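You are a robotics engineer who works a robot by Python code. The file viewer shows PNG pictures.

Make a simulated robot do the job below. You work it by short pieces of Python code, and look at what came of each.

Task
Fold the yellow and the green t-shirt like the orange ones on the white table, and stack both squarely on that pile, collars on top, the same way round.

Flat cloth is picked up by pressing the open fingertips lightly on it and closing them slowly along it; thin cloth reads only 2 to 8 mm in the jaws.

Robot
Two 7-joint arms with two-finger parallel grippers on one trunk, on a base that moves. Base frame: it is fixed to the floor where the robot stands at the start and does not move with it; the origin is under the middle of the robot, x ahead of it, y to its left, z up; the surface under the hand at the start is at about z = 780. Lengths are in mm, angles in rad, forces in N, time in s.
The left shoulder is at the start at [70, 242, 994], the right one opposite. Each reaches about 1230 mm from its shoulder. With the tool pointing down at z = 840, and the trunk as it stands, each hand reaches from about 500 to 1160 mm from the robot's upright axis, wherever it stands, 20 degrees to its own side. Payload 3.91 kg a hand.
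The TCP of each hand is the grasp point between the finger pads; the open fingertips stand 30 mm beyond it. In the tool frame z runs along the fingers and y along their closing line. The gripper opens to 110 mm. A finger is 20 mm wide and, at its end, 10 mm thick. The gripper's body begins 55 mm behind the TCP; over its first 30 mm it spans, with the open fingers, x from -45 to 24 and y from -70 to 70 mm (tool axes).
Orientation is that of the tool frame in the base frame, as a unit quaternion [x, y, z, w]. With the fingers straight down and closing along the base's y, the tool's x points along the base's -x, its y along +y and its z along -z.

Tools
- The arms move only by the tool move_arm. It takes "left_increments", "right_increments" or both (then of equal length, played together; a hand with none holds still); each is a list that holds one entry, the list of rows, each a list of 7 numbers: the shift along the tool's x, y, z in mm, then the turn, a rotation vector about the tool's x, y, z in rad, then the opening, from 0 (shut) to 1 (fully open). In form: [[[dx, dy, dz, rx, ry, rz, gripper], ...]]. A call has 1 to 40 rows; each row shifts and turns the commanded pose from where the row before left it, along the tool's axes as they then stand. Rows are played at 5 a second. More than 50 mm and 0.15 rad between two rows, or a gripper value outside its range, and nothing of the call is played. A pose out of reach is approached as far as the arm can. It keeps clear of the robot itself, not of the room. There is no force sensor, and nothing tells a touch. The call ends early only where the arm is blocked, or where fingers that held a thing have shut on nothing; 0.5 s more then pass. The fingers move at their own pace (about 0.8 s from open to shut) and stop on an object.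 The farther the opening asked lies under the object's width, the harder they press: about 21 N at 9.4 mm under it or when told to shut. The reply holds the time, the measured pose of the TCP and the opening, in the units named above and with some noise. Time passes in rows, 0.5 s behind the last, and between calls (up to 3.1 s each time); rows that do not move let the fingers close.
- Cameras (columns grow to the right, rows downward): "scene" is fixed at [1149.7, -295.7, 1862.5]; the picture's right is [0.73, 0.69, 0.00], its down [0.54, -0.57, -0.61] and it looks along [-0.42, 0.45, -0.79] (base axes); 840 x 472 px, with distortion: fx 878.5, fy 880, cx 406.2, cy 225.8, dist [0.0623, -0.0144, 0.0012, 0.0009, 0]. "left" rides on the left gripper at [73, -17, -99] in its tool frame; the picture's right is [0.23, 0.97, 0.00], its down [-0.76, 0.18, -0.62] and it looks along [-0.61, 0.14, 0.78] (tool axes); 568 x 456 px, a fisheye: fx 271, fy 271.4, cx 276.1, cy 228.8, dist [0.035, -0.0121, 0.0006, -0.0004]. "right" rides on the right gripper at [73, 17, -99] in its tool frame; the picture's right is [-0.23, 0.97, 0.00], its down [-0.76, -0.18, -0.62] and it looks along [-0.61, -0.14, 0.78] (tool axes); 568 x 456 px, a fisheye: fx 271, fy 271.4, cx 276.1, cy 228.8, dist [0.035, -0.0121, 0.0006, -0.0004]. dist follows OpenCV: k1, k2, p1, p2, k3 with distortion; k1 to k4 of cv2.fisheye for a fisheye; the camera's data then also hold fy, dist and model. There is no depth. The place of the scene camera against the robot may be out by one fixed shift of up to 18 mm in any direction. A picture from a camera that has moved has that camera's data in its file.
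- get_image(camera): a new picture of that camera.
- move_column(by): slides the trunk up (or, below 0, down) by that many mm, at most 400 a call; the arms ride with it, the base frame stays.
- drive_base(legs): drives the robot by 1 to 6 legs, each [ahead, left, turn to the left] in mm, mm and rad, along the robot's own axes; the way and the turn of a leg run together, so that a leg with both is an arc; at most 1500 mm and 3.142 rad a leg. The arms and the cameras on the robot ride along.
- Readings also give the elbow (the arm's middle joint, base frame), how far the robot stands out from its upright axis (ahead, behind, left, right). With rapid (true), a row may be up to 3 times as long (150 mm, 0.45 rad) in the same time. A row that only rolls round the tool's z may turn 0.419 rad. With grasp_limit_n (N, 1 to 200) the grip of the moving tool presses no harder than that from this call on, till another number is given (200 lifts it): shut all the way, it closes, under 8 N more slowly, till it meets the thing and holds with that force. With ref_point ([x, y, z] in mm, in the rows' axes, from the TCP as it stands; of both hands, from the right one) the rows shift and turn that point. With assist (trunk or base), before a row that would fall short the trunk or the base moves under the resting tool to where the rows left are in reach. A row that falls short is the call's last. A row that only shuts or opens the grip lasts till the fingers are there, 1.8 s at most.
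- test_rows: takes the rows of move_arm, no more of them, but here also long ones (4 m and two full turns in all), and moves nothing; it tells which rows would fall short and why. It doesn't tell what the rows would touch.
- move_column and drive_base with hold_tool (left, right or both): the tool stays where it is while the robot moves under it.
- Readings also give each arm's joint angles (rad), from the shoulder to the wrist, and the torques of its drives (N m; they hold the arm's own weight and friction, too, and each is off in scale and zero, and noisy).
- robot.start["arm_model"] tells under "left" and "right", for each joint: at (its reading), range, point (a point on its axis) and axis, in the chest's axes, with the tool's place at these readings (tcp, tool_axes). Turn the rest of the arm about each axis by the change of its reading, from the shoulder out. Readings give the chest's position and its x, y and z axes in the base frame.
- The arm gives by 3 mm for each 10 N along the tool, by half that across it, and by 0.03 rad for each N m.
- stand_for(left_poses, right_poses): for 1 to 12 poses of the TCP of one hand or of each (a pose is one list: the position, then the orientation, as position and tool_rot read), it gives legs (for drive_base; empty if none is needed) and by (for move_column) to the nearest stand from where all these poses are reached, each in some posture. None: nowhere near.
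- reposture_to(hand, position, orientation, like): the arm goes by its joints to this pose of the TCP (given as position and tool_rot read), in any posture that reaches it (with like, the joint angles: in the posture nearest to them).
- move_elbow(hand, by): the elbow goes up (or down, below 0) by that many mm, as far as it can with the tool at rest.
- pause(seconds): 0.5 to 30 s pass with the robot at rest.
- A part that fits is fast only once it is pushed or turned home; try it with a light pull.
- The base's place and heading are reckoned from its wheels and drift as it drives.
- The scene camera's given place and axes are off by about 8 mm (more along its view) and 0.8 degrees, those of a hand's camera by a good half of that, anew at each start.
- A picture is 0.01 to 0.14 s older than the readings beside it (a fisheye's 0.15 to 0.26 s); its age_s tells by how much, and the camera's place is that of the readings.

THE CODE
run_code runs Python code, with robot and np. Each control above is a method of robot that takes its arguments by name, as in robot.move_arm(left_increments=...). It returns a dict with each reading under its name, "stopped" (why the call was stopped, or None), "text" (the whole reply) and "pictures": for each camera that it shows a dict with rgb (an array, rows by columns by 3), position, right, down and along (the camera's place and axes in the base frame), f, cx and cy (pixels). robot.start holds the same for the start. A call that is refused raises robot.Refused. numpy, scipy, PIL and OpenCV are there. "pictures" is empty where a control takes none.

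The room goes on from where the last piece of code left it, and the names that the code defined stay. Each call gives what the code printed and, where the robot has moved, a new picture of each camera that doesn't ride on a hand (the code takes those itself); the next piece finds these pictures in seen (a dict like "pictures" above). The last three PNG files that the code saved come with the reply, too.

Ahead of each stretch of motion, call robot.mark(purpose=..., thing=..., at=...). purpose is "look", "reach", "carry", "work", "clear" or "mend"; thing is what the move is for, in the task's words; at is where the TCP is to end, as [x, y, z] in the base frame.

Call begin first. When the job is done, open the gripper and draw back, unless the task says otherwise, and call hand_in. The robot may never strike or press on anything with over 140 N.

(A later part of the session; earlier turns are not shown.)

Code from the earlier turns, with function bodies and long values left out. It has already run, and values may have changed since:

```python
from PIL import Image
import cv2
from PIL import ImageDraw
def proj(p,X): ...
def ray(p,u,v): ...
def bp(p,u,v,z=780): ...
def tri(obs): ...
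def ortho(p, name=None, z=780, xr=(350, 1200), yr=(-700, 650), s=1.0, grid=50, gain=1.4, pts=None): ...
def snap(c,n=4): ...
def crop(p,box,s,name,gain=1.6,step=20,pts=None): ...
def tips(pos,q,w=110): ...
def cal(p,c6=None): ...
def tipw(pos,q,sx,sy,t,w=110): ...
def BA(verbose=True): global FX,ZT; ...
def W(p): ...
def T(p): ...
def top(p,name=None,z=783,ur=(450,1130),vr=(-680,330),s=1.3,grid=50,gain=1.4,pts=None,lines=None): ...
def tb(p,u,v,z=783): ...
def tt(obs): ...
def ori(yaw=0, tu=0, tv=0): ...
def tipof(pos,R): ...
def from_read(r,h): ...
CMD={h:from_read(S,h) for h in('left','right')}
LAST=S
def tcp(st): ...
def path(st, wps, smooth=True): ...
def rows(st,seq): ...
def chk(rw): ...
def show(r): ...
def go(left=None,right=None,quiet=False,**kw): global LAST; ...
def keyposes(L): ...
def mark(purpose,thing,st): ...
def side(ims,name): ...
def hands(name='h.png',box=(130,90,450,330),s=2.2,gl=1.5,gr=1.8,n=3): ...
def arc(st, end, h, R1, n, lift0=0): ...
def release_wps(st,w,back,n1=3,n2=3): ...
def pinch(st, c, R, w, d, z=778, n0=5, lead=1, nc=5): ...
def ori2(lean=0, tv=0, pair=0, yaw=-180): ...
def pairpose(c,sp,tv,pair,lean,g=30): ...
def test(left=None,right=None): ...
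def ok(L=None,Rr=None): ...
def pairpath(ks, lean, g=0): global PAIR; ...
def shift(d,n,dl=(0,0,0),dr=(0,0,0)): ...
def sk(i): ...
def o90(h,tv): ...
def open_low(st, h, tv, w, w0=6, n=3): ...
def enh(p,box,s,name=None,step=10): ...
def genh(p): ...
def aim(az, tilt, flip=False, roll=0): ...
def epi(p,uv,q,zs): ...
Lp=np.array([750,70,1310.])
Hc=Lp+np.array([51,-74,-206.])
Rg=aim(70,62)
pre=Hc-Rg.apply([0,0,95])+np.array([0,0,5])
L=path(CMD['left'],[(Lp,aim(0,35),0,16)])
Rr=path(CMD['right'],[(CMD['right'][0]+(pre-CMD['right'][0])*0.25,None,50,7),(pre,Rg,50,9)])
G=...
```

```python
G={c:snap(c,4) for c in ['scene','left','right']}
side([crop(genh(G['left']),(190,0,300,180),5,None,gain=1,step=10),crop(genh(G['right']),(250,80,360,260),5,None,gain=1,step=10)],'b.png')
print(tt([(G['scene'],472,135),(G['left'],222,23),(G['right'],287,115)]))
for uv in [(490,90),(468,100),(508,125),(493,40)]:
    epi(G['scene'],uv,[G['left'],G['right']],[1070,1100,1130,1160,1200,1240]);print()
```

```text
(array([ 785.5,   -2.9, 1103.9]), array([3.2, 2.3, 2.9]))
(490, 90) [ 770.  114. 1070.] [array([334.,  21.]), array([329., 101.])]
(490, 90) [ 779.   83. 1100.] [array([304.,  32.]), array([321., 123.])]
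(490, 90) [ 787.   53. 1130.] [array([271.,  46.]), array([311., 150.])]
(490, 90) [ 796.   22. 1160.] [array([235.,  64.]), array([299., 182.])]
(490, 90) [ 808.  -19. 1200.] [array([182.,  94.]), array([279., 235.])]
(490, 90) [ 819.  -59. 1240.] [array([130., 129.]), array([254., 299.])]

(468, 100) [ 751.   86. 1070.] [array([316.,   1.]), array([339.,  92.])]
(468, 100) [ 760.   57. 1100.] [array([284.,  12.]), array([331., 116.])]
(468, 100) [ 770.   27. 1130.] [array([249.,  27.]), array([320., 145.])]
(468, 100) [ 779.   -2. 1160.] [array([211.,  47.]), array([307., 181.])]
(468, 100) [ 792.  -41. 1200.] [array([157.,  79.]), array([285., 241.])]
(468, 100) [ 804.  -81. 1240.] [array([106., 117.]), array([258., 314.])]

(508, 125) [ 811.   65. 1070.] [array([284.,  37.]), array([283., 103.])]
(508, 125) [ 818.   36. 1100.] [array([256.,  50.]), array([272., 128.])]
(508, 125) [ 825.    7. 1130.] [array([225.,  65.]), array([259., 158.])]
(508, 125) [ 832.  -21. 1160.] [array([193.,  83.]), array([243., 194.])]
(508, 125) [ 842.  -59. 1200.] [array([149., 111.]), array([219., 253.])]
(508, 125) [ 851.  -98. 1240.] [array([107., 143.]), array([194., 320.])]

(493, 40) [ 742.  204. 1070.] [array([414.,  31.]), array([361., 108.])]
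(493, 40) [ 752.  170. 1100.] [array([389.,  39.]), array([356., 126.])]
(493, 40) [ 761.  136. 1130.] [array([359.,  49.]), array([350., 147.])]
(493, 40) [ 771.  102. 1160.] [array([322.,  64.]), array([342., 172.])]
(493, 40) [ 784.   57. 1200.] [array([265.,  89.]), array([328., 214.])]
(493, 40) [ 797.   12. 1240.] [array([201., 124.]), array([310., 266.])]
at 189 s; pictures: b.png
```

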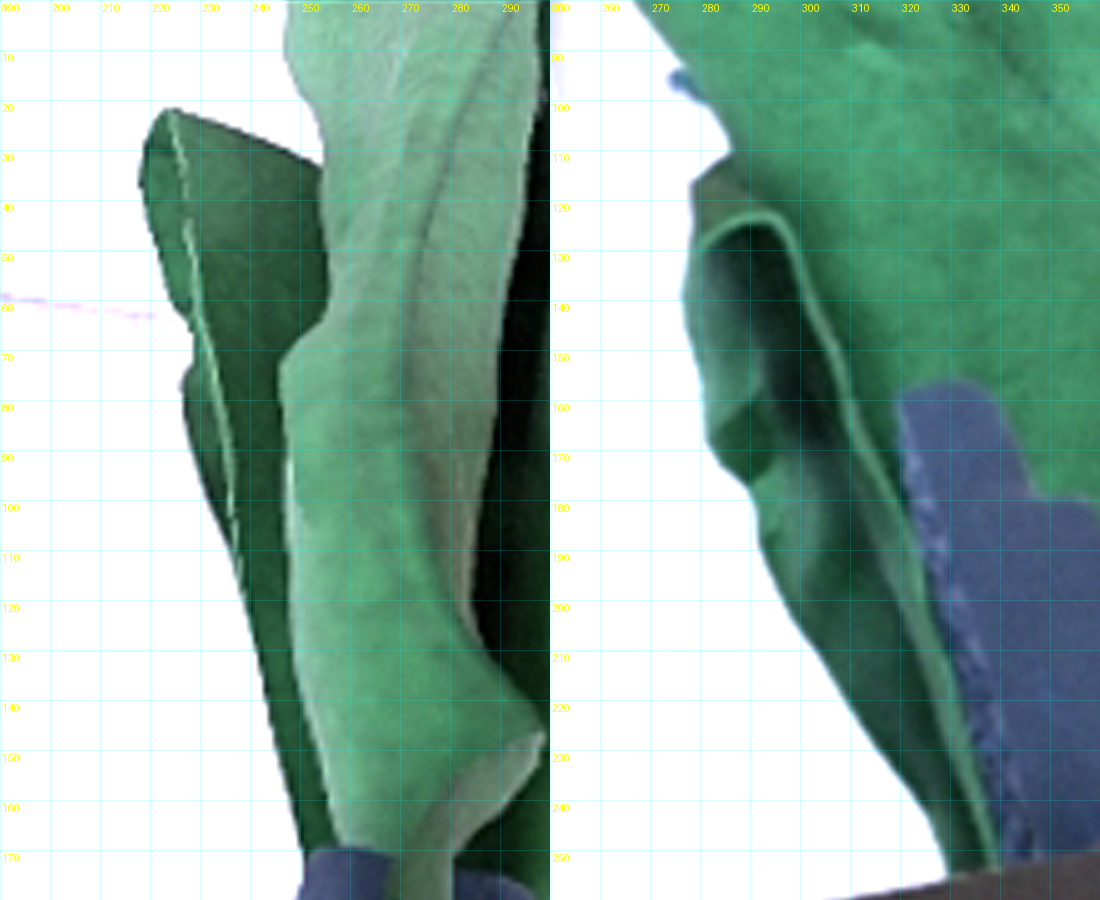

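```python
print(tt([(G['scene'],473,135),(G['left'],223,22),(G['right'],290,123)]))
print(tt([(G['scene'],490,90),(G['left'],229,68),(G['right'],290,177)]))
print(tt([(G['scene'],495,131),(G['left'],254,33)]))
tgt=np.array([796,20,1106.5]);Rg=aim(72,64)
Rr=path(CMD['right'],[(tgt-Rg.apply([0,0,45]),Rg,44,4),(tgt,Rg,44,4)])
if ok(None,Rr):
    mark('reach','green t-shirt, second hem corner',Rr[-1])
    go(None,Rr)
    G={c:snap(c,3) for c in ['scene','left','right']}
    side([crop(genh(G['left']),(130,0,330,200),4,None,gain=1,step=20),crop(genh(G['right']),(170,90,390,290),4,None,gain=1,step=20)],'b.png')
    crop(genh(G['scene']),(400,40,560,200),5,'c.png',gain=1,step=20)
```

```text
(array([ 784.9,   -2.2, 1107.4]), array([3.1, 2.5, 1.6]))
(array([ 800.3,   18.4, 1158.7]), array([5.2, 2.9, 5.3]))
(array([ 803.7,   30.2, 1088.8]), array([1.3, 1.3]))
every row is in reach
left tip [ 745.6   70.4 1311.5] err [-4.4  0.4  1.5] ang 0.003 grip 2.7 
   q [2.697, 0.874, -1.983, 1.834, 1.768, -1.655, 1.162] tq [26.89, -22.12, 14.56, -10.78, -0.7, -0.12, 0.18] elb [ 448.  513. 1325.]
right tip [ 794.1   20.4 1107.3] err [-1.9  0.4  0.8] ang 0.005 grip 45.2 
   q [2.101, 0.291, -1.855, 1.607, -0.258, 0.503, 2.211] tq [47.13, 2.54, 15.69, -9.31, 0.1, -0.15, -0.05] elb [ 374. -523. 1253.]
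t 192.0 stopped None
at 192 s; pictures: scene, b.png, c.png
```

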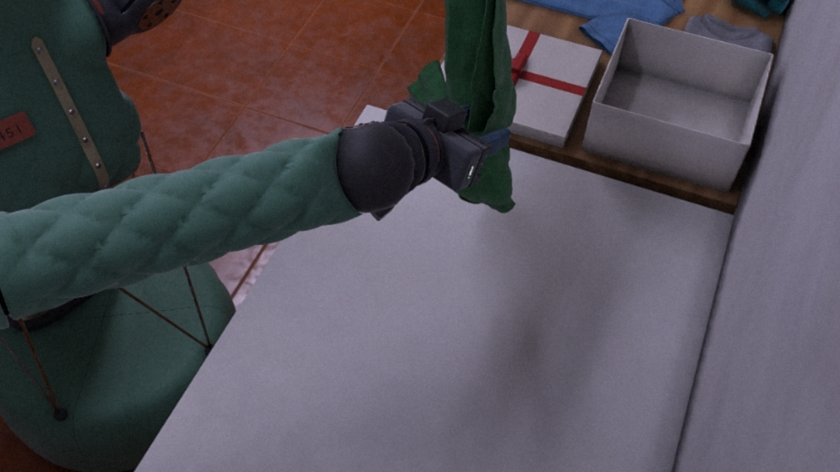

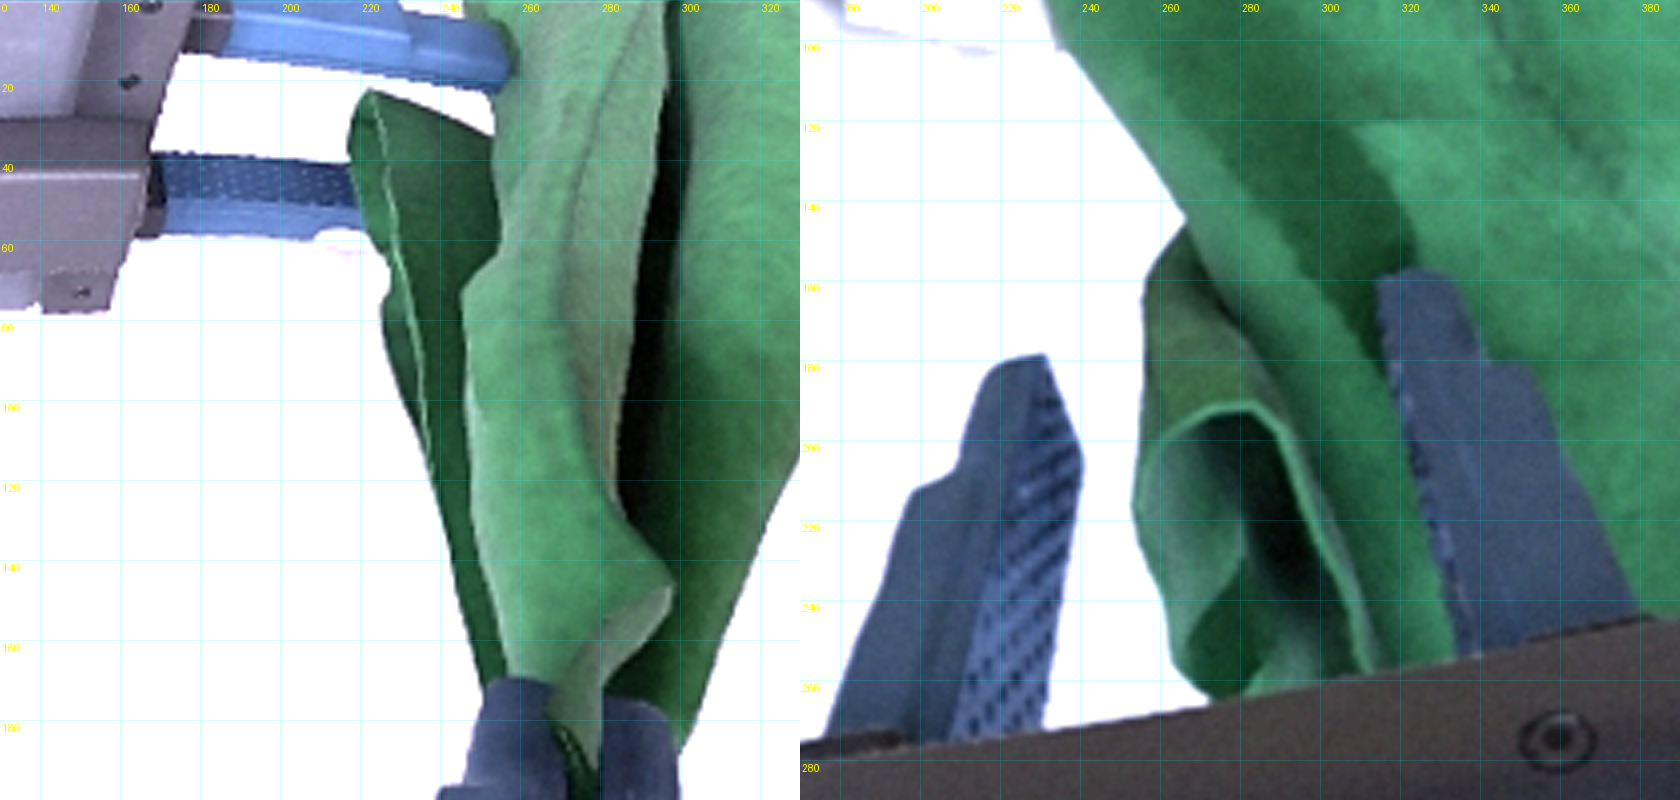

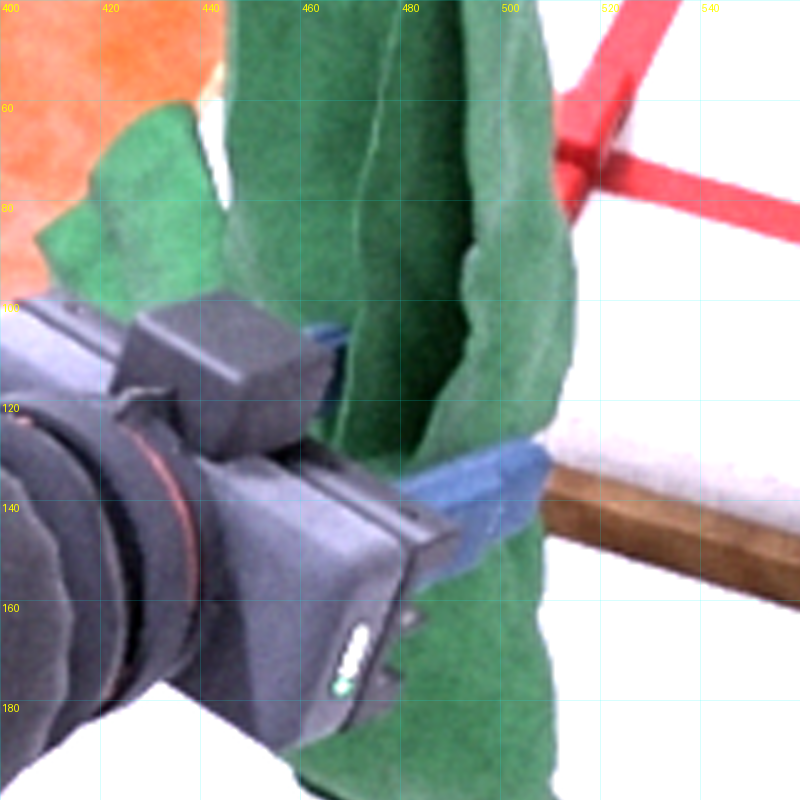

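```python
st=CMD['right']
Rr=path(st,[(st[0]-st[1].apply([0,0,3]),None,0,5),(None,None,0,2)],smooth=False)
mark('reach','green t-shirt, second hem corner',Rr[-1])
r=go(None,Rr)
Q=hands('b.png',box=(150,0,400,280),s=3,gl=1.5,gr=1.8)
```

```text
left tip [ 745.4   70.2 1311.7] err [-4.6  0.2  1.7] ang 0.004 grip 2.7 
   q [2.698, 0.874, -1.983, 1.834, 1.768, -1.655, 1.162] tq [27.6, -21.62, 14.45, -10.75, -0.74, 0.0, 0.05] elb [ 448.  513. 1325.]
right tip [ 793.2   17.7 1109.1] err [-2.   0.2  1.3] ang 0.007 grip 2.9 
   q [2.103, 0.297, -1.854, 1.609, -0.258, 0.504, 2.208] tq [47.12, 2.99, 15.75, -8.45, 0.18, -0.31, -0.08] elb [ 372. -526. 1253.]
t 199.4 stopped None
at 199 s; pictures: scene, b.png
```

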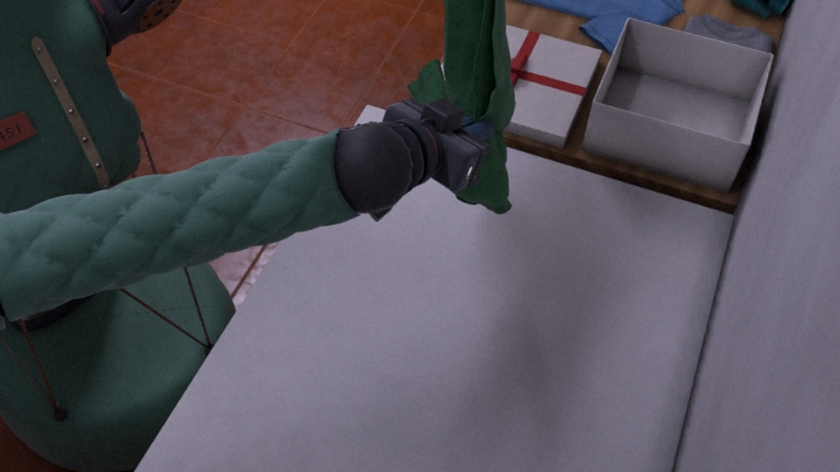

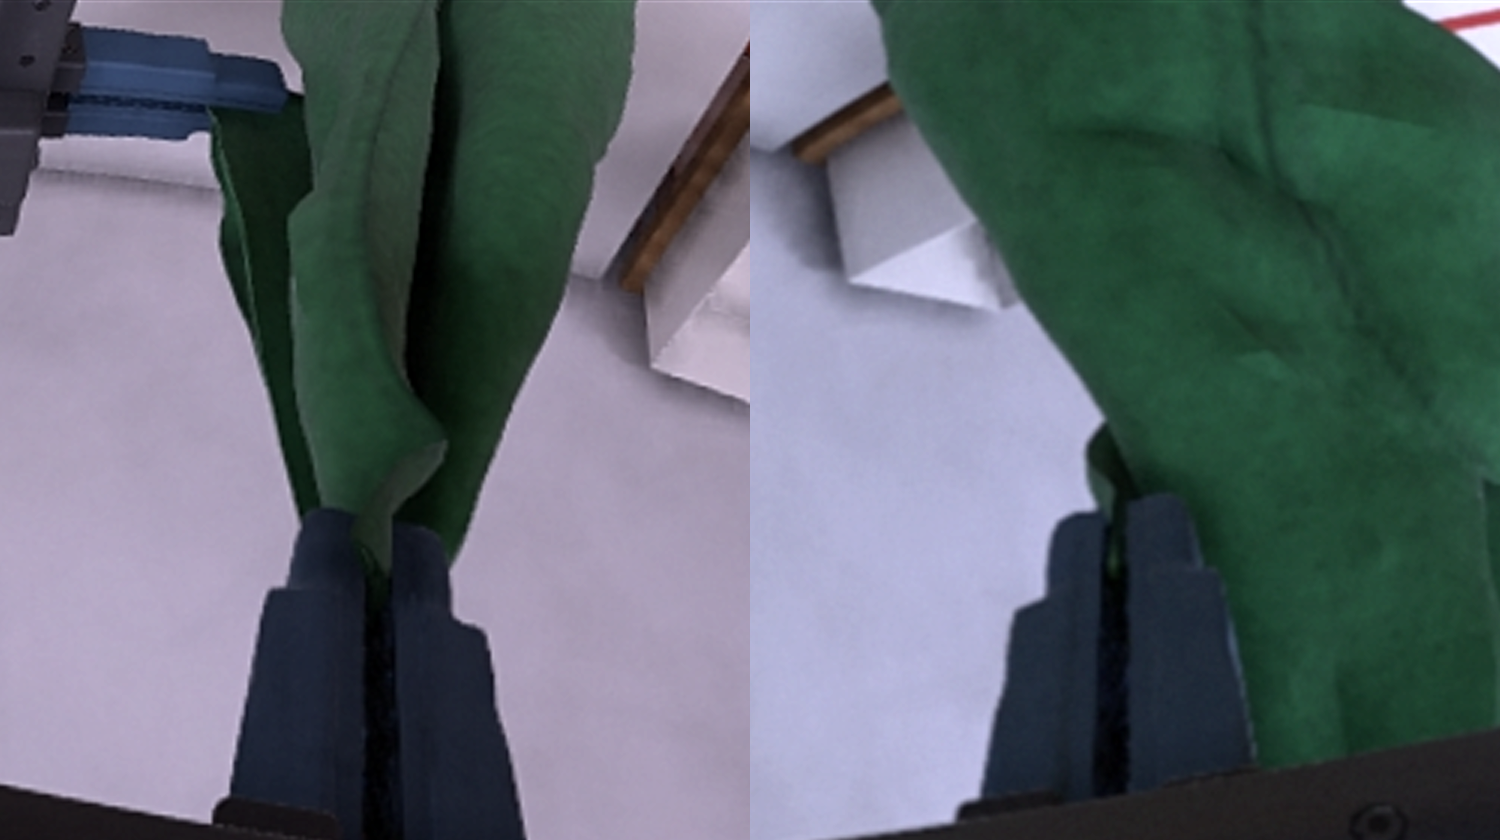

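```python
L=path(CMD['left'],[((770,74,1297),aim(-45,25),0,8),((790,80,1275),aim(-90,15),0,9)])
Rr=path(CMD['right'],[((796,-90,1165),aim(82,42),0,8),((790,-160,1275),aim(90,15),0,9)])
print([round(np.linalg.norm(a[0]-b[0])) for a,b in zip(L,Rr)],chk(rows(CMD['left'],L)),chk(rows(CMD['right'],Rr)))
if ok(L,Rr):
    mark('work','green t-shirt, spread it by the hem',Rr[-1])
    go(L,Rr)
    G={c:snap(c,3) for c in ['scene','left','right']}
    side([crop(genh(G['left']),(0,0,568,456),1.5,None,gain=1,step=50),crop(genh(G['right']),(0,0,568,456),1.5,None,gain=1,step=50)],'b.png')
    crop(genh(G['scene']),(280,0,680,400),2.6,'c.png',gain=1,step=20)
```

```text
[212, 211, 210, 210, 210, 210, 211, 212, 213, 215, 217, 219, 222, 226, 230, 235, 240] (np.float64(4.3), np.float64(0.1)) (np.float64(16.7), np.float64(0.055))
every row is in reach
left tip [ 786.1   80.2 1276.7] err [-3.9  0.2  1.7] ang 0.003 grip 2.7 
   q [2.395, 0.909, -1.766, 1.525, 2.204, -1.808, -0.485] tq [35.19, -20.83, 15.76, -6.29, -0.17, -0.06, 0.06] elb [ 523.  498. 1254.]
right tip [ 787.7 -159.8 1276.9] err [-2.3  0.2  1.9] ang 0.003 grip 2.9 
   q [2.396, 0.122, -2.019, 1.047, -0.489, 1.62, 2.058] tq [44.06, 6.69, 8.78, -13.45, -0.01, 0.14, -0.18] elb [ 326. -412. 1380.]
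t 203.7 stopped None
at 205 s; pictures: scene, b.png, c.png
```

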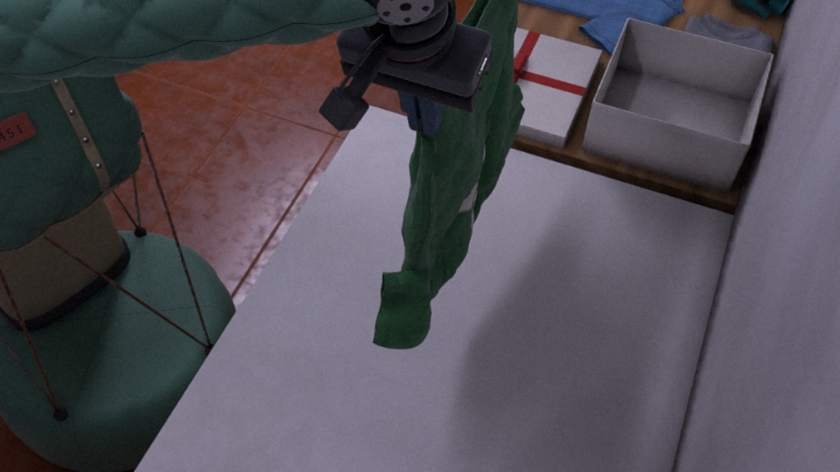

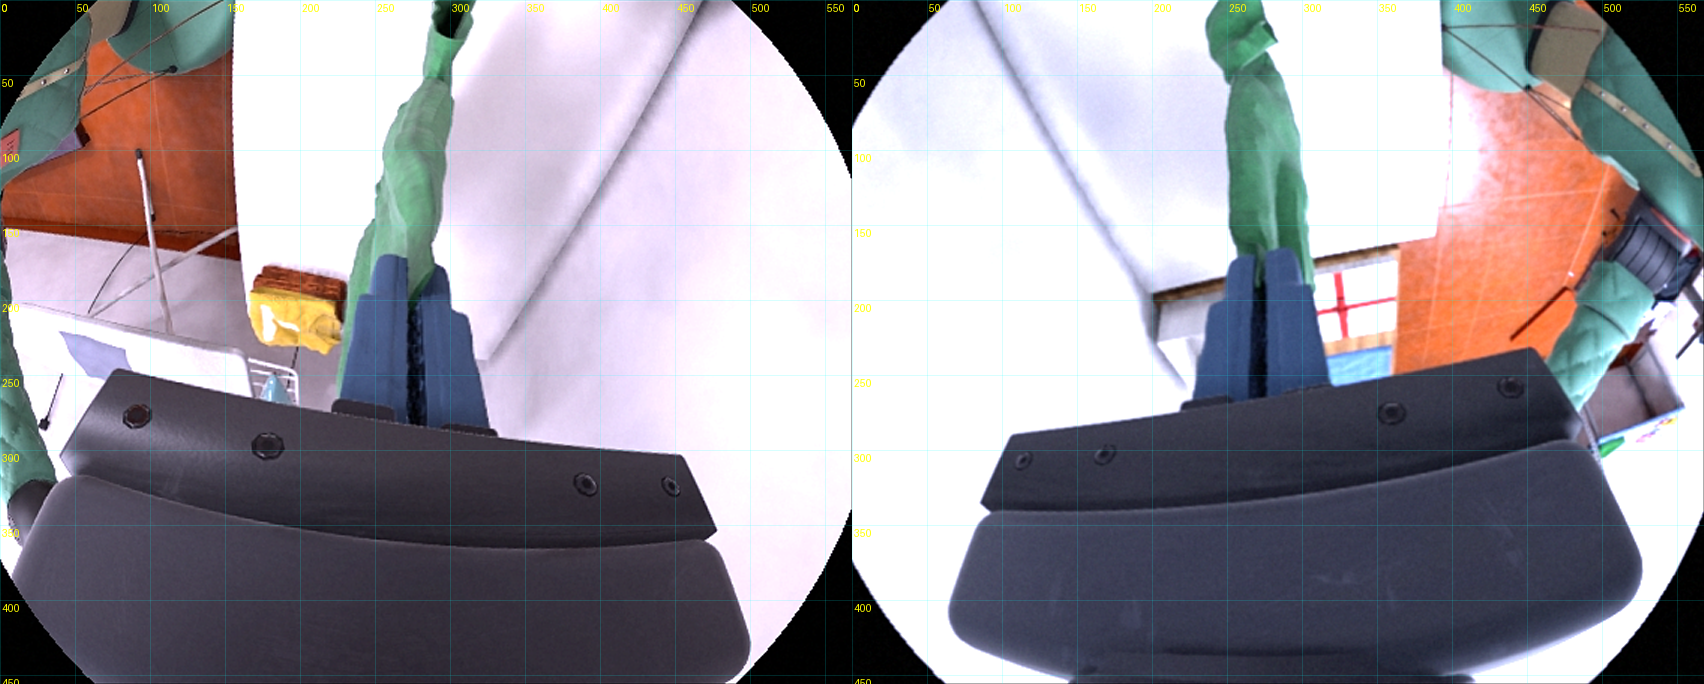

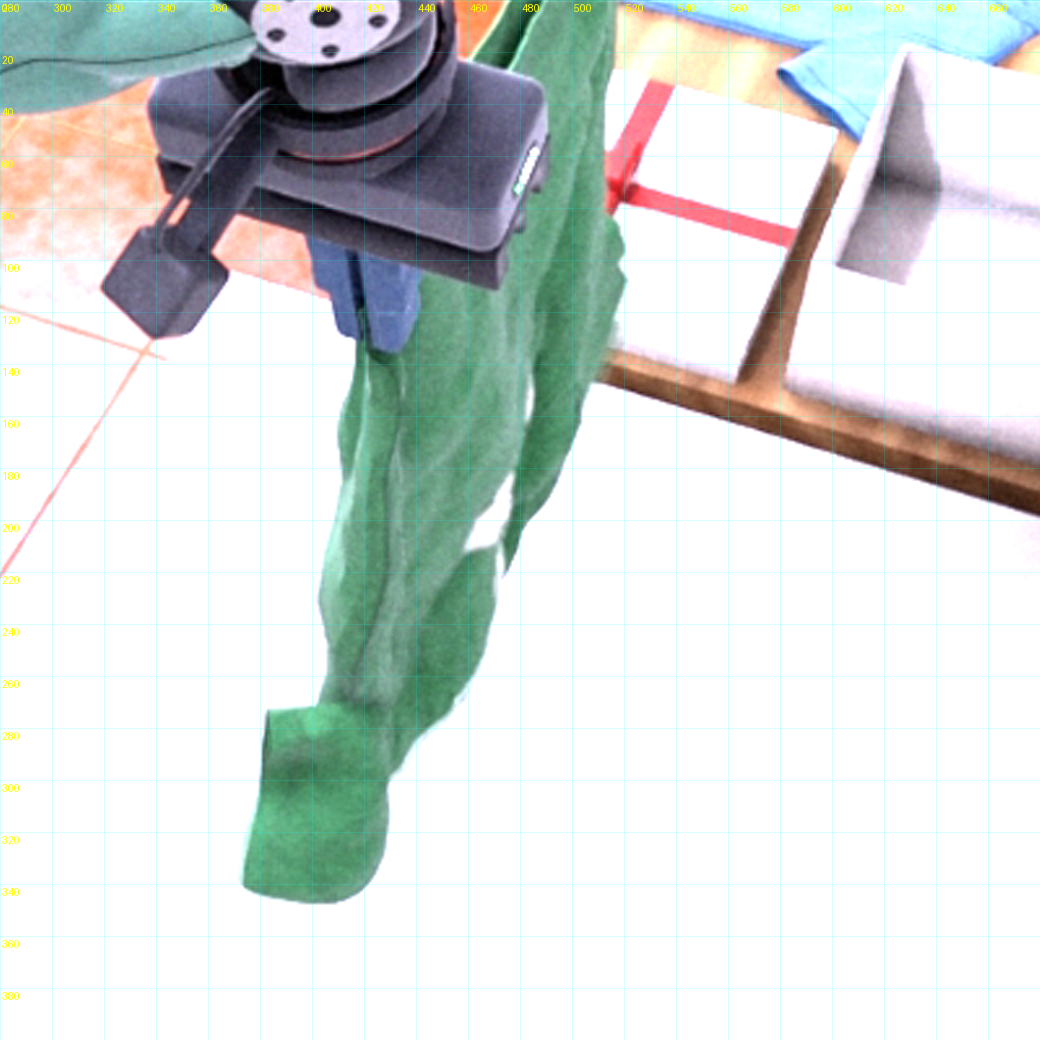

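```python
G={c:snap(c,4) for c in ['scene','left','right']}
side([crop(genh(G['left']),(220,0,340,190),5,None,gain=1,step=10),crop(genh(G['right']),(210,0,330,190),5,None,gain=1,step=10)],'b.png')
for uv in [(383,273),(373,340),(412,268),(430,300)]:
    epi(G['scene'],uv,[G['left'],G['right']],[880,920,960,1000,1040]);print()
print([tb(G['scene'],x,471).round(0) for x in (140,300,450,600,680)])
am=robot.start['arm_model']['left'];print(am)
```

```text
(383, 273) [701. -76. 880.] [array([227.,  96.]), array([317.,  61.])]
(383, 273) [ 714. -101.  920.] [array([227., 118.]), array([313.,  56.])]
(383, 273) [ 726. -126.  960.] [array([228., 141.]), array([307.,  51.])]
(383, 273) [ 738. -151. 1000.] [array([229., 165.]), array([300.,  44.])]
(383, 273) [ 750. -176. 1040.] [array([230., 191.]), array([291.,  36.])]

(373, 340) [ 731. -175.  880.] [array([235., 138.]), array([291.,  14.])]
(373, 340) [ 742. -195.  920.] [array([236., 157.]), array([285.,   7.])]
(373, 340) [ 753. -216.  960.] [array([236., 177.]), array([277.,  -1.])]
(373, 340) [ 764. -237. 1000.] [array([237., 199.]), array([267., -11.])]
(373, 340) [ 775. -258. 1040.] [array([238., 221.]), array([254., -23.])]

(412, 268) [734. -54. 880.] [array([245.,  90.]), array([302.,  74.])]
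(412, 268) [745. -80. 920.] [array([245., 111.]), array([297.,  71.])]
(412, 268) [ 755. -105.  960.] [array([245., 135.]), array([290.,  66.])]
(412, 268) [ 766. -131. 1000.] [array([246., 160.]), array([283.,  61.])]
(412, 268) [ 777. -157. 1040.] [array([247., 186.]), array([273.,  54.])]

(430, 300) [775. -92. 880.] [array([262., 110.]), array([277.,  61.])]
(430, 300) [ 784. -116.  920.] [array([262., 131.]), array([270.,  57.])]
(430, 300) [ 793. -140.  960.] [array([262., 153.]), array([262.,  52.])]
(430, 300) [ 802. -164. 1000.] [array([262., 177.]), array([252.,  46.])]
(430, 300) [ 811. -188. 1040.] [array([262., 202.]), array([239.,  38.])]

[array([ 513., -406.,  783.]), array([ 698., -330.,  783.]), array([ 871., -257.,  783.]), array([1042., -184.,  783.]), array([1133., -145.,  783.])]
{'at': [2.4, 1.22225, -2.14815, 1.65981, 1.84411, -1.75423, 0.38537], 'range': [[-1.15192, 2.96706], [-0.40143, 2.56563], [-2.56563, 2.56563], [0.03491, 2.51327], [-2.86234, 2.86234], [-2.00713, 2.00713], [-3.00197, 3.00197]], 'point': [[61.8, 153.3, 1.6], [61.8, 240.0, 1.9], [98.9, 392.3, 43.4], [220.1, 737.3, 148.5], [376.7, 712.1, 189.9], [685.2, 586.8, 256.2], [686.1, 587.1, 201.3]], 'axis': [[0.0, -1.0, -0.0026], [-0.7429, -0.0017, 0.6694], [-0.2286, -0.9392, -0.2561], [0.2792, 0.1888, -0.9415], [-0.9087, 0.369, -0.1955], [-0.3743, -0.9272, -0.0101], [-0.0161, -0.0044, 0.9999]], 'slides': [False, False, False, False, False, False, False], 'tcp': [688.2, 587.7, 66.3], 'tool_axes': [[-0.9999, -0.0016, -0.0161], [-0.0016, 1.0, 0.0044], [0.0161, 0.0044, -0.9999]]}
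at 205 s; pictures: b.png
```

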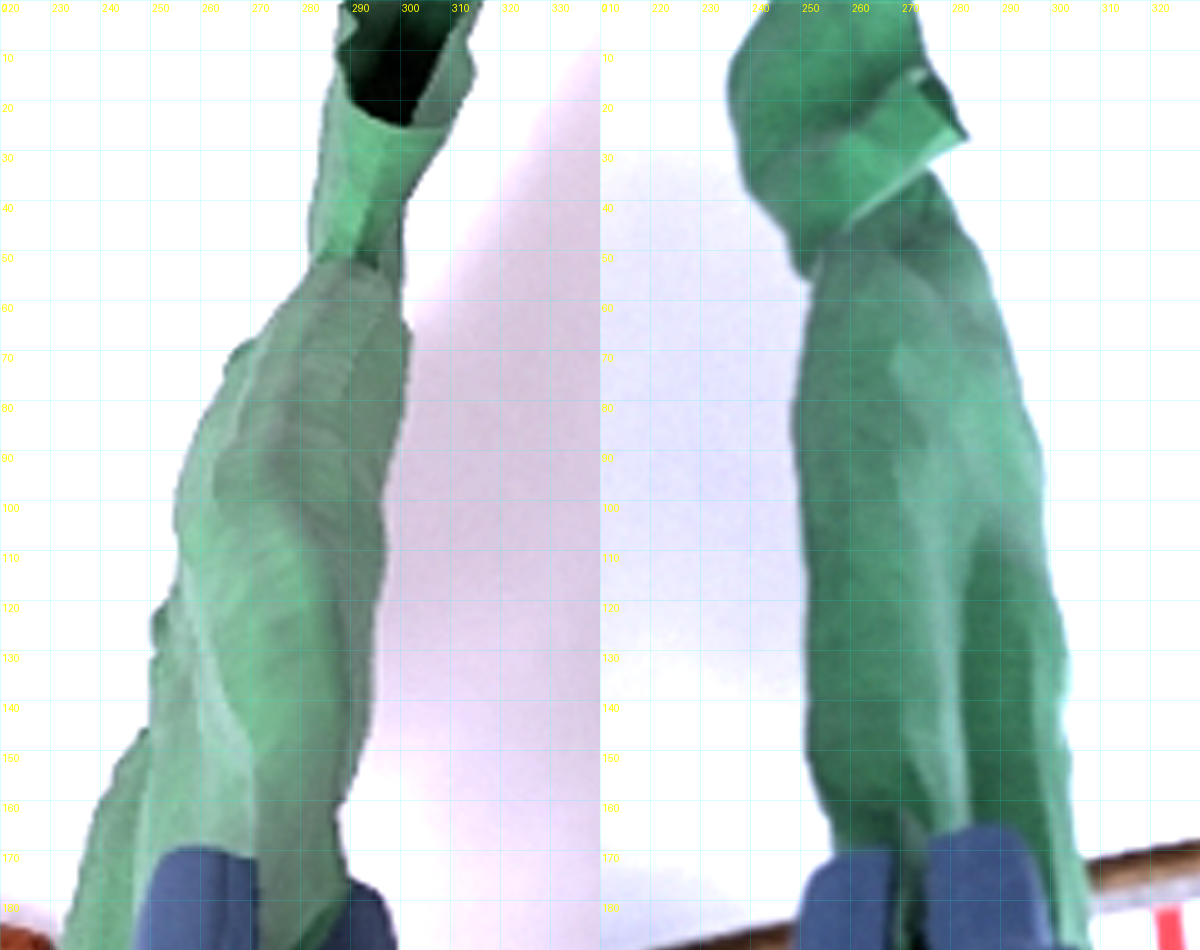

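```python
def vt(keys):
    L=path(CMD['left'],[(k[0][0],k[0][1],0,k[2]) for k in keys],smooth=False);Rr=path(CMD['right'],[(k[1][0],k[1][1],0,k[2]) for k in keys],smooth=False)
    return test(L,Rr)
vc=-50
for yl in (-180,0):
    print('left yaw',yl)
    k0=[(((935,vc+135,792),ori(-90,22,0)),((935,vc-135,792),ori(-270,22,0)),3)]
    kA=[(((935,vc-140,800),ori(yl)),((680,vc-225,800),ori(-180)),4),(((935,vc-80,810),ori(yl,0,22)),((680,vc-80,870),ori(-180,0,22)),3),(((935,vc-15,797),ori(yl,0,45)),((680,vc+75,803),ori(-180,0,45)),3)]
    kB=[(((935,vc+140,800),ori(yl)),((680,vc+225,800),ori(-180)),4),(((935,vc+80,810),ori(yl,0,-22)),((680,vc+80,870),ori(-180,0,-22)),3),(((935,vc+15,797),ori(yl,0,-45)),((680,vc-75,803),ori(-180,0,-45)),3)]
    kC=[(((590,vc+62,785),ori(-90,0,5)),((590,vc-62,785),ori(-270,0,-5)),4)]
    vt(k0+kA+kB+kC);vt(k0+kB+kA+kC)
```

```text
left yaw -180
every row is in reach
left hand would fall short: row 25, 26 (row 25: the arm would meet the other arm; short by 42.0 mm and 0.192 rad; another posture of the arm reaches the last pose; with assist the robot looks for a place from which the rows are in reach)
left yaw 0
every row is in reach
every row is in reach
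at 205 s; pictures: scene
```

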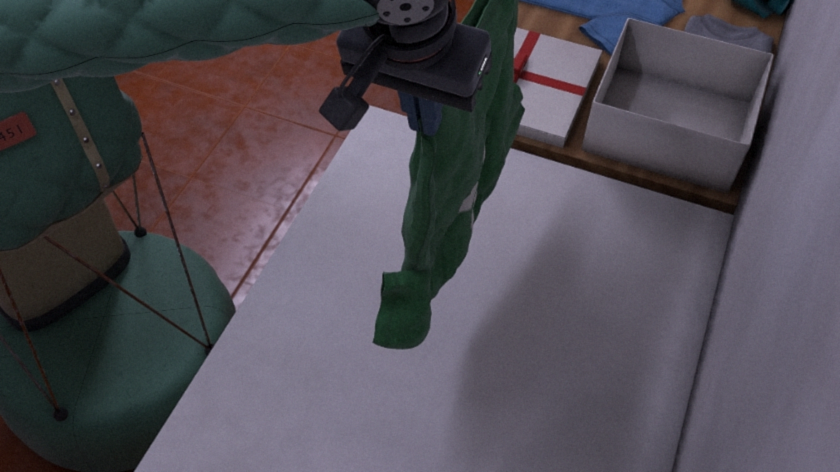

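```python
print(tb(G['left'],290,52,1075),tb(G['right'],258,48,1075))
def hp(u,z,sp,tu=0,out=10,vc=-50): return ((np.array([u,vc+sp/2,z]),ori(-90,tu,out)),(np.array([u,vc-sp/2,z]),ori(-270,tu,-out)))
a,b=hp(545,1195,256,0,12)
L=path(CMD['left'],[(CMD['left'][0]+(a[0]-CMD['left'][0])*0.12,None,0,3),(CMD['left'][0]+(a[0]-CMD['left'][0])*0.88,a[1],0,8),(a[0],a[1],0,3)])
Rr=path(CMD['right'],[(CMD['right'][0]+(b[0]-CMD['right'][0])*0.12,None,0,3),(CMD['right'][0]+(b[0]-CMD['right'][0])*0.88,b[1],0,8),(b[0],b[1],0,3)])
print(LAST['text'][:1500])
if ok(L,Rr):
    mark('carry','green t-shirt, to lay it flat front down',Rr[-1])
    go(L,Rr)
    G={c:snap(c,3) for c in ['scene','left','right']}
    side([crop(genh(G['left']),(0,0,568,456),1.5,None,gain=1,step=50),crop(genh(G['right']),(0,0,568,456),1.5,None,gain=1,step=50)],'b.png')
    crop(genh(G['scene']),(80,0,480,400),2.6,'c.png',gain=1,step=20)
```

```text
[ 788.476   95.397 1075.   ] [ 790.128 -179.301 1075.   ]
t: 203.7
left_position: [708.0, 352.9, 1305.7]
left_tool_rot: [0.568, 0.812, -0.076, 0.108]
left_grip_width: 2.7
left_joint angles: [2.395, 0.909, -1.766, 1.525, 2.204, -1.808, -0.485]
left_joint torques: [35.19, -20.83, 15.76, -6.29, -0.17, -0.06, 0.06]
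left_elbow: [320.0, 647.0, 1254.0]
right_position: [797.3, 113.2, 1305.9]
right_tool_rot: [0.812, -0.568, -0.108, -0.076]
right_grip_width: 2.9
right_joint angles: [2.396, 0.122, -2.019, 1.047, -0.489, 1.62, 2.058]
right_joint torques: [44.06, 6.69, 8.78, -13.45, -0.01, 0.14, -0.18]
right_elbow: [448.0, -275.0, 1380.0]
left joints allow a turn about the tool's z of: [2.618, -3.665]
right joints allow a turn about the tool's z of: [1.222, -5.236]
trunk travel left (down, up): [-439.0, 501.0]
robot x, y, heading: [0.3, 2.5, 0.001]
stands out: [870.0, 270.0, 740.0, 370.0]
chest position: [9.1, 3.5, 993.0]
chest axes: [[1.0, -0.0001, -0.0092], [0.0001, 1.0, -0.0035], [0.0092, 0.0035, 1.0]]
every row is in reach
left tip [ 541.1   78.2 1195.9] err [-3.9  0.2  0.9] ang 0.004 grip 2.7 
   q [2.532, 1.091, -1.728, 2.119, 2.347, -1.707, -0.089] tq [22.09, -22.29, 13.41, -10.05, -0.21, -0.35, 0.13] elb [ 464.  581. 1222.]
right tip [ 542.2 -179.  1196.6] err [-2.8 -1.   1.6] ang 0.003 grip 2.9 
   q [2.646, 0.471, -2.051, 1.831, -0.501, 1.354, 2.276] tq [29.49, -3.1, 9.47, -14.59, -0.31, 0.39, -0.23] elb [ 144. -540. 1422.]
t 208.4 stopped None
at 210 s; pictures: scene, b.png, c.png
```

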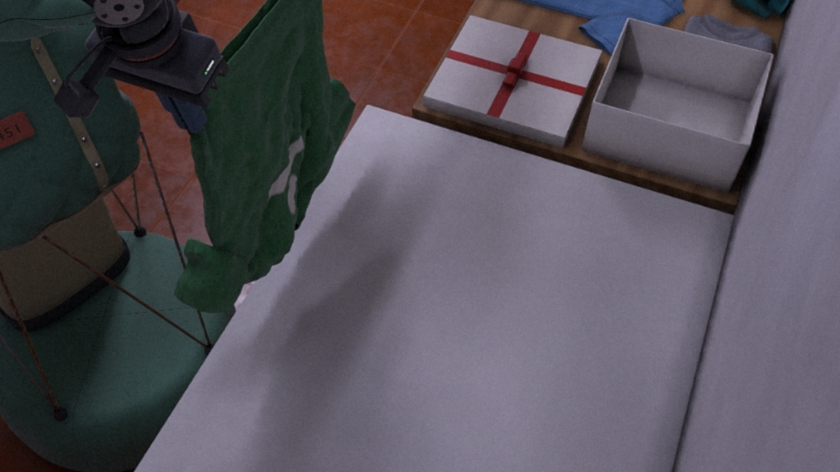

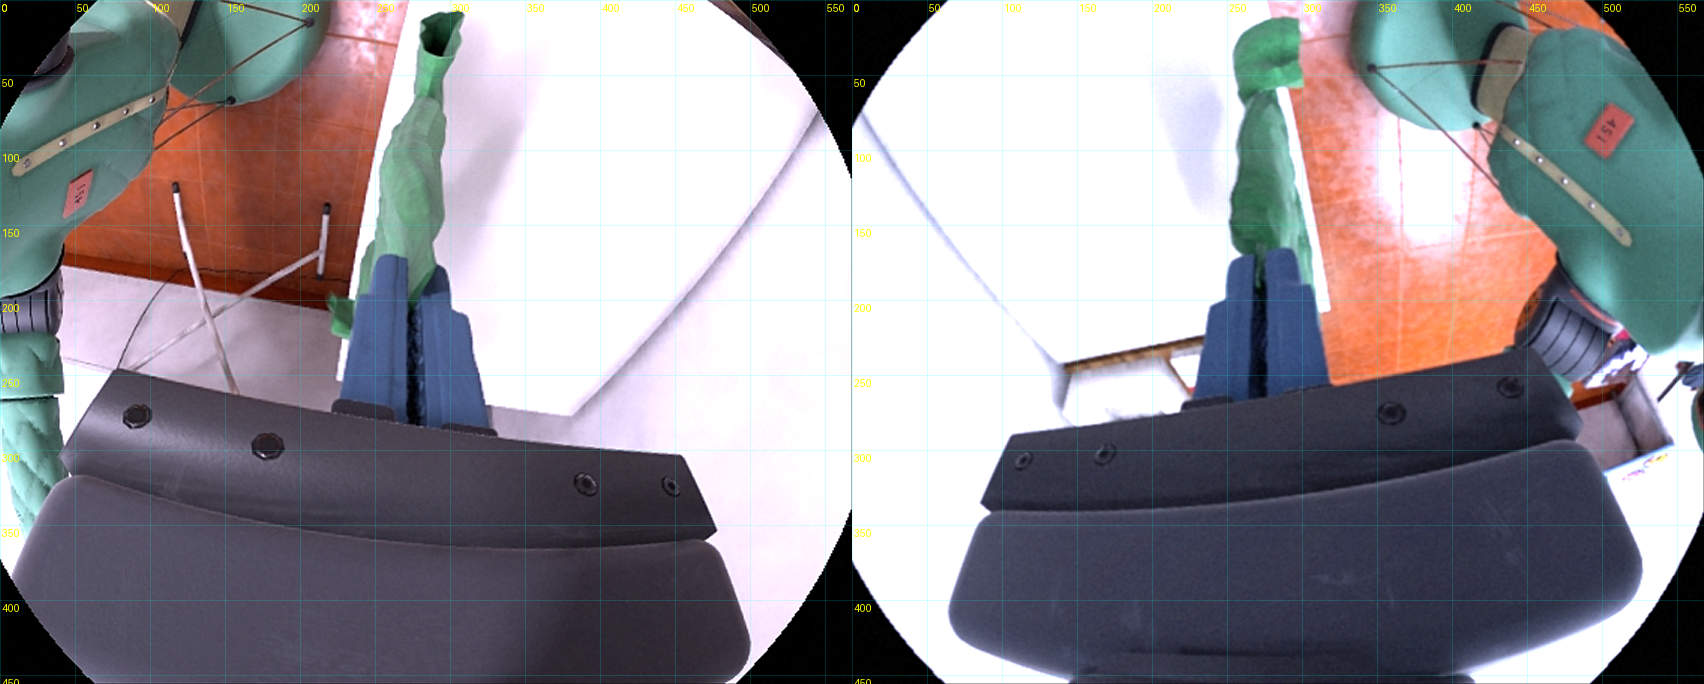

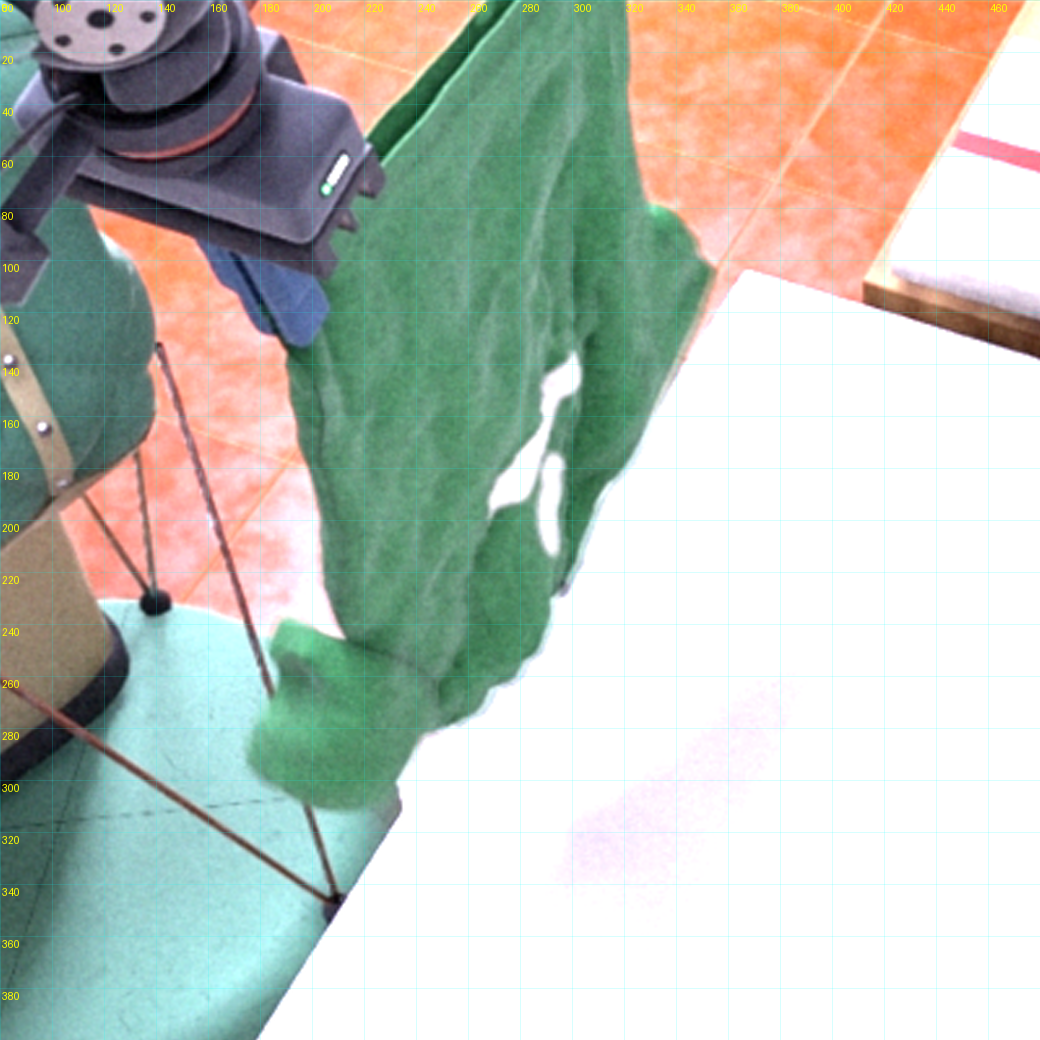

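```python
def front(p,u,name,vr=(-380,300),zr=(760,1260),s=1.6,gain=1.0):
    p=cal(p);zs=zr[1]-np.arange(int((zr[1]-zr[0])*s))/s;vs=vr[0]+np.arange(int((vr[1]-vr[0])*s))/s
    V,Z=np.meshgrid(vs,zs);M=proj(p,W(np.stack([np.full_like(V,u),V,Z],-1))).astype(np.float32)
    im=cv2.remap(p['rgb'],M[...,0],M[...,1],cv2.INTER_CUBIC)
    I=Image.fromarray(np.clip(im*float(gain),0,255).astype(np.uint8));D=ImageDraw.Draw(I,'RGBA')
    for z in range(-(-zr[0]//50)*50,zr[1],50):
        r=(zr[1]-z)*s;D.line([(0,r),(I.width,r)],fill=(0,255,255,70));D.text((2,r-10),str(z),fill=(255,0,0,255))
    for v in range(-(-vr[0]//50)*50,vr[1],50):
        c=(v-vr[0])*s;D.line([(c,0),(c,I.height)],fill=(0,255,255,70));D.text((c+2,2),str(v),fill=(255,0,0,255))
    I.save(name)
G['scene']=snap('scene',4)
front(G['scene'],543,'a.png',gain=1.8)
```

```text
at 210 s; pictures: a.png
```

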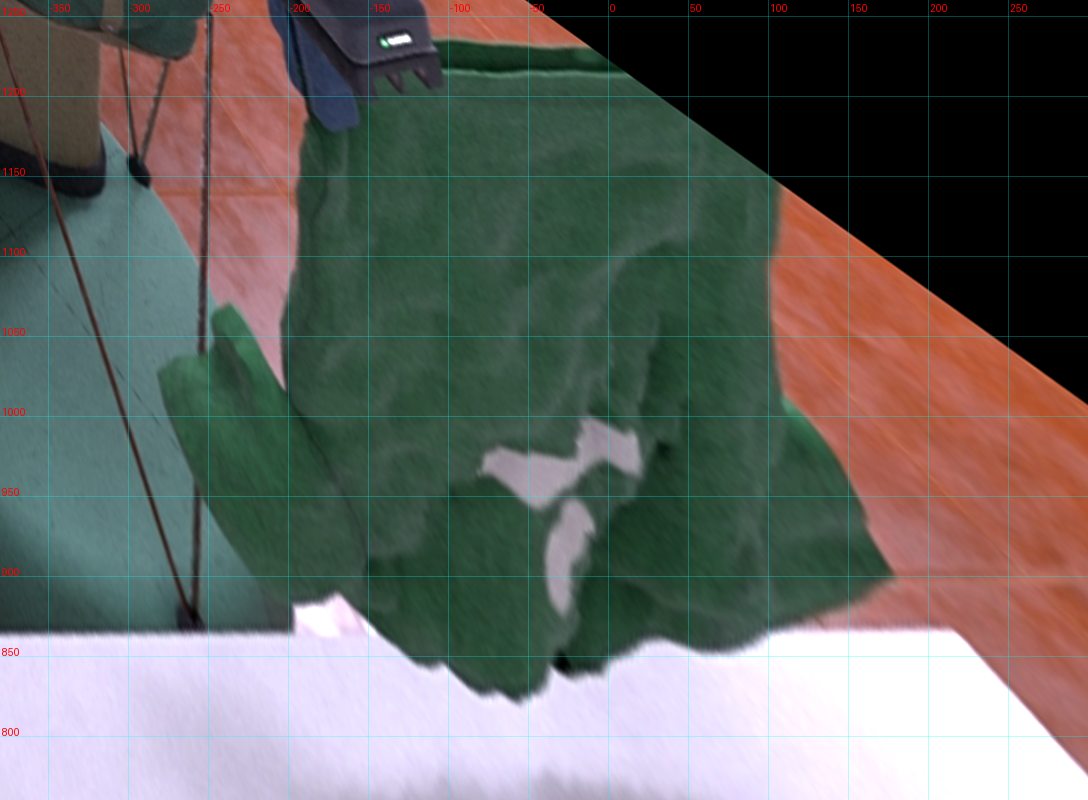

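```python
ks=[(549,1160,256,0,12,3),(582,1124,256,3,11,3),(670,1044,257,10,8,4),(770,946,258,17,5,5),(865,853,258,22,2,5),(915,809,258,25,0,4),(938,793,258,25,0,4)]
L=path(CMD['left'],[(hp(*k[:5])[0][0],hp(*k[:5])[0][1],0,k[5]) for k in ks])
Rr=path(CMD['right'],[(hp(*k[:5])[1][0],hp(*k[:5])[1][1],0,k[5]) for k in ks])
print(chk(rows(CMD['left'],L)))
if ok(L,Rr):
    mark('carry','green t-shirt, lay it flat front down',Rr[-1])
    go(L,Rr)
    G={c:snap(c,3) for c in ['scene','left','right']}
    side([crop(genh(G['left']),(0,0,568,456),1.5,None,gain=1,step=50),crop(genh(G['right']),(0,0,568,456),1.5,None,gain=1,step=50)],'b.png')
    top(G['scene'],'c.png',ur=(480,1130),vr=(-380,300),s=1.6,gain=1.8)
```

```text
(np.float64(33.3), np.float64(0.033))
right hand would fall short: row 28 (row 28: the arm is stretched; short by 6.0 mm and 0.0 rad; no clear posture reaches the last pose from here; it does with the base 100.0 mm ahead and 0.0 to the left; it does with the tool turned by [0.175, -0.489, 0.0] rad about the base axes; with assist the robot looks for a place from which the rows are in reach)
at 210 s; pictures: scene
```

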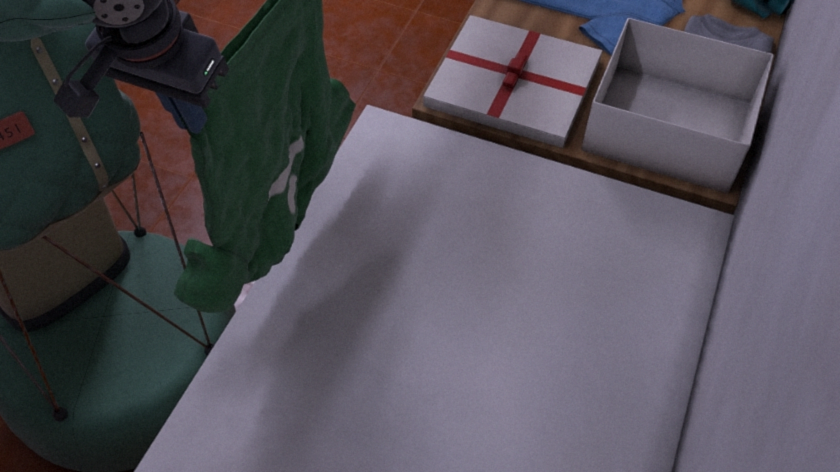

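```python
ks=[(543,1160,256,0,12,3),(574,1124,256,3,11,3),(660,1044,257,9,8,4),(760,946,258,15,5,5),(855,853,258,20,2,5),(904,809,258,22,0,4),(926,792,258,22,0,4)]
L=path(CMD['left'],[(hp(*k[:5])[0][0],hp(*k[:5])[0][1],0,k[5]) for k in ks])
Rr=path(CMD['right'],[(hp(*k[:5])[1][0],hp(*k[:5])[1][1],0,k[5]) for k in ks])
if ok(L,Rr):
    mark('carry','green t-shirt, lay it flat front down',Rr[-1])
    go(L,Rr)
    G={c:snap(c,3) for c in ['scene','left','right']}
    side([crop(genh(G['left']),(0,0,568,456),1.5,None,gain=1,step=50),crop(genh(G['right']),(0,0,568,456),1.5,None,gain=1,step=50)],'b.png')
    top(G['scene'],'c.png',ur=(480,1130),vr=(-380,300),s=1.6,gain=1.8)
```

```text
every row is in reach
left tip [923.4  78.4 793.2] err [-2.6 -0.6  1.2] ang 0.008 grip 2.9 
   q [1.871, 0.812, -2.032, 1.37, 2.093, -1.637, -0.754] tq [49.12, -8.25, 18.02, -4.32, -0.19, -0.69, 0.13] elb [ 636.  419. 1095.]
right tip [ 924.5 -178.8  794. ] err [-1.5  0.2  2. ] ang 0.005 grip 2.9 
   q [1.772, -0.19, -2.187, 0.604, -0.791, 1.747, 1.887] tq [58.8, 5.51, 6.94, -10.95, -0.3, 0.59, -0.09] elb [ 515. -307. 1077.]
t 215.9 stopped None
at 216 s; pictures: scene, b.png, c.png
```

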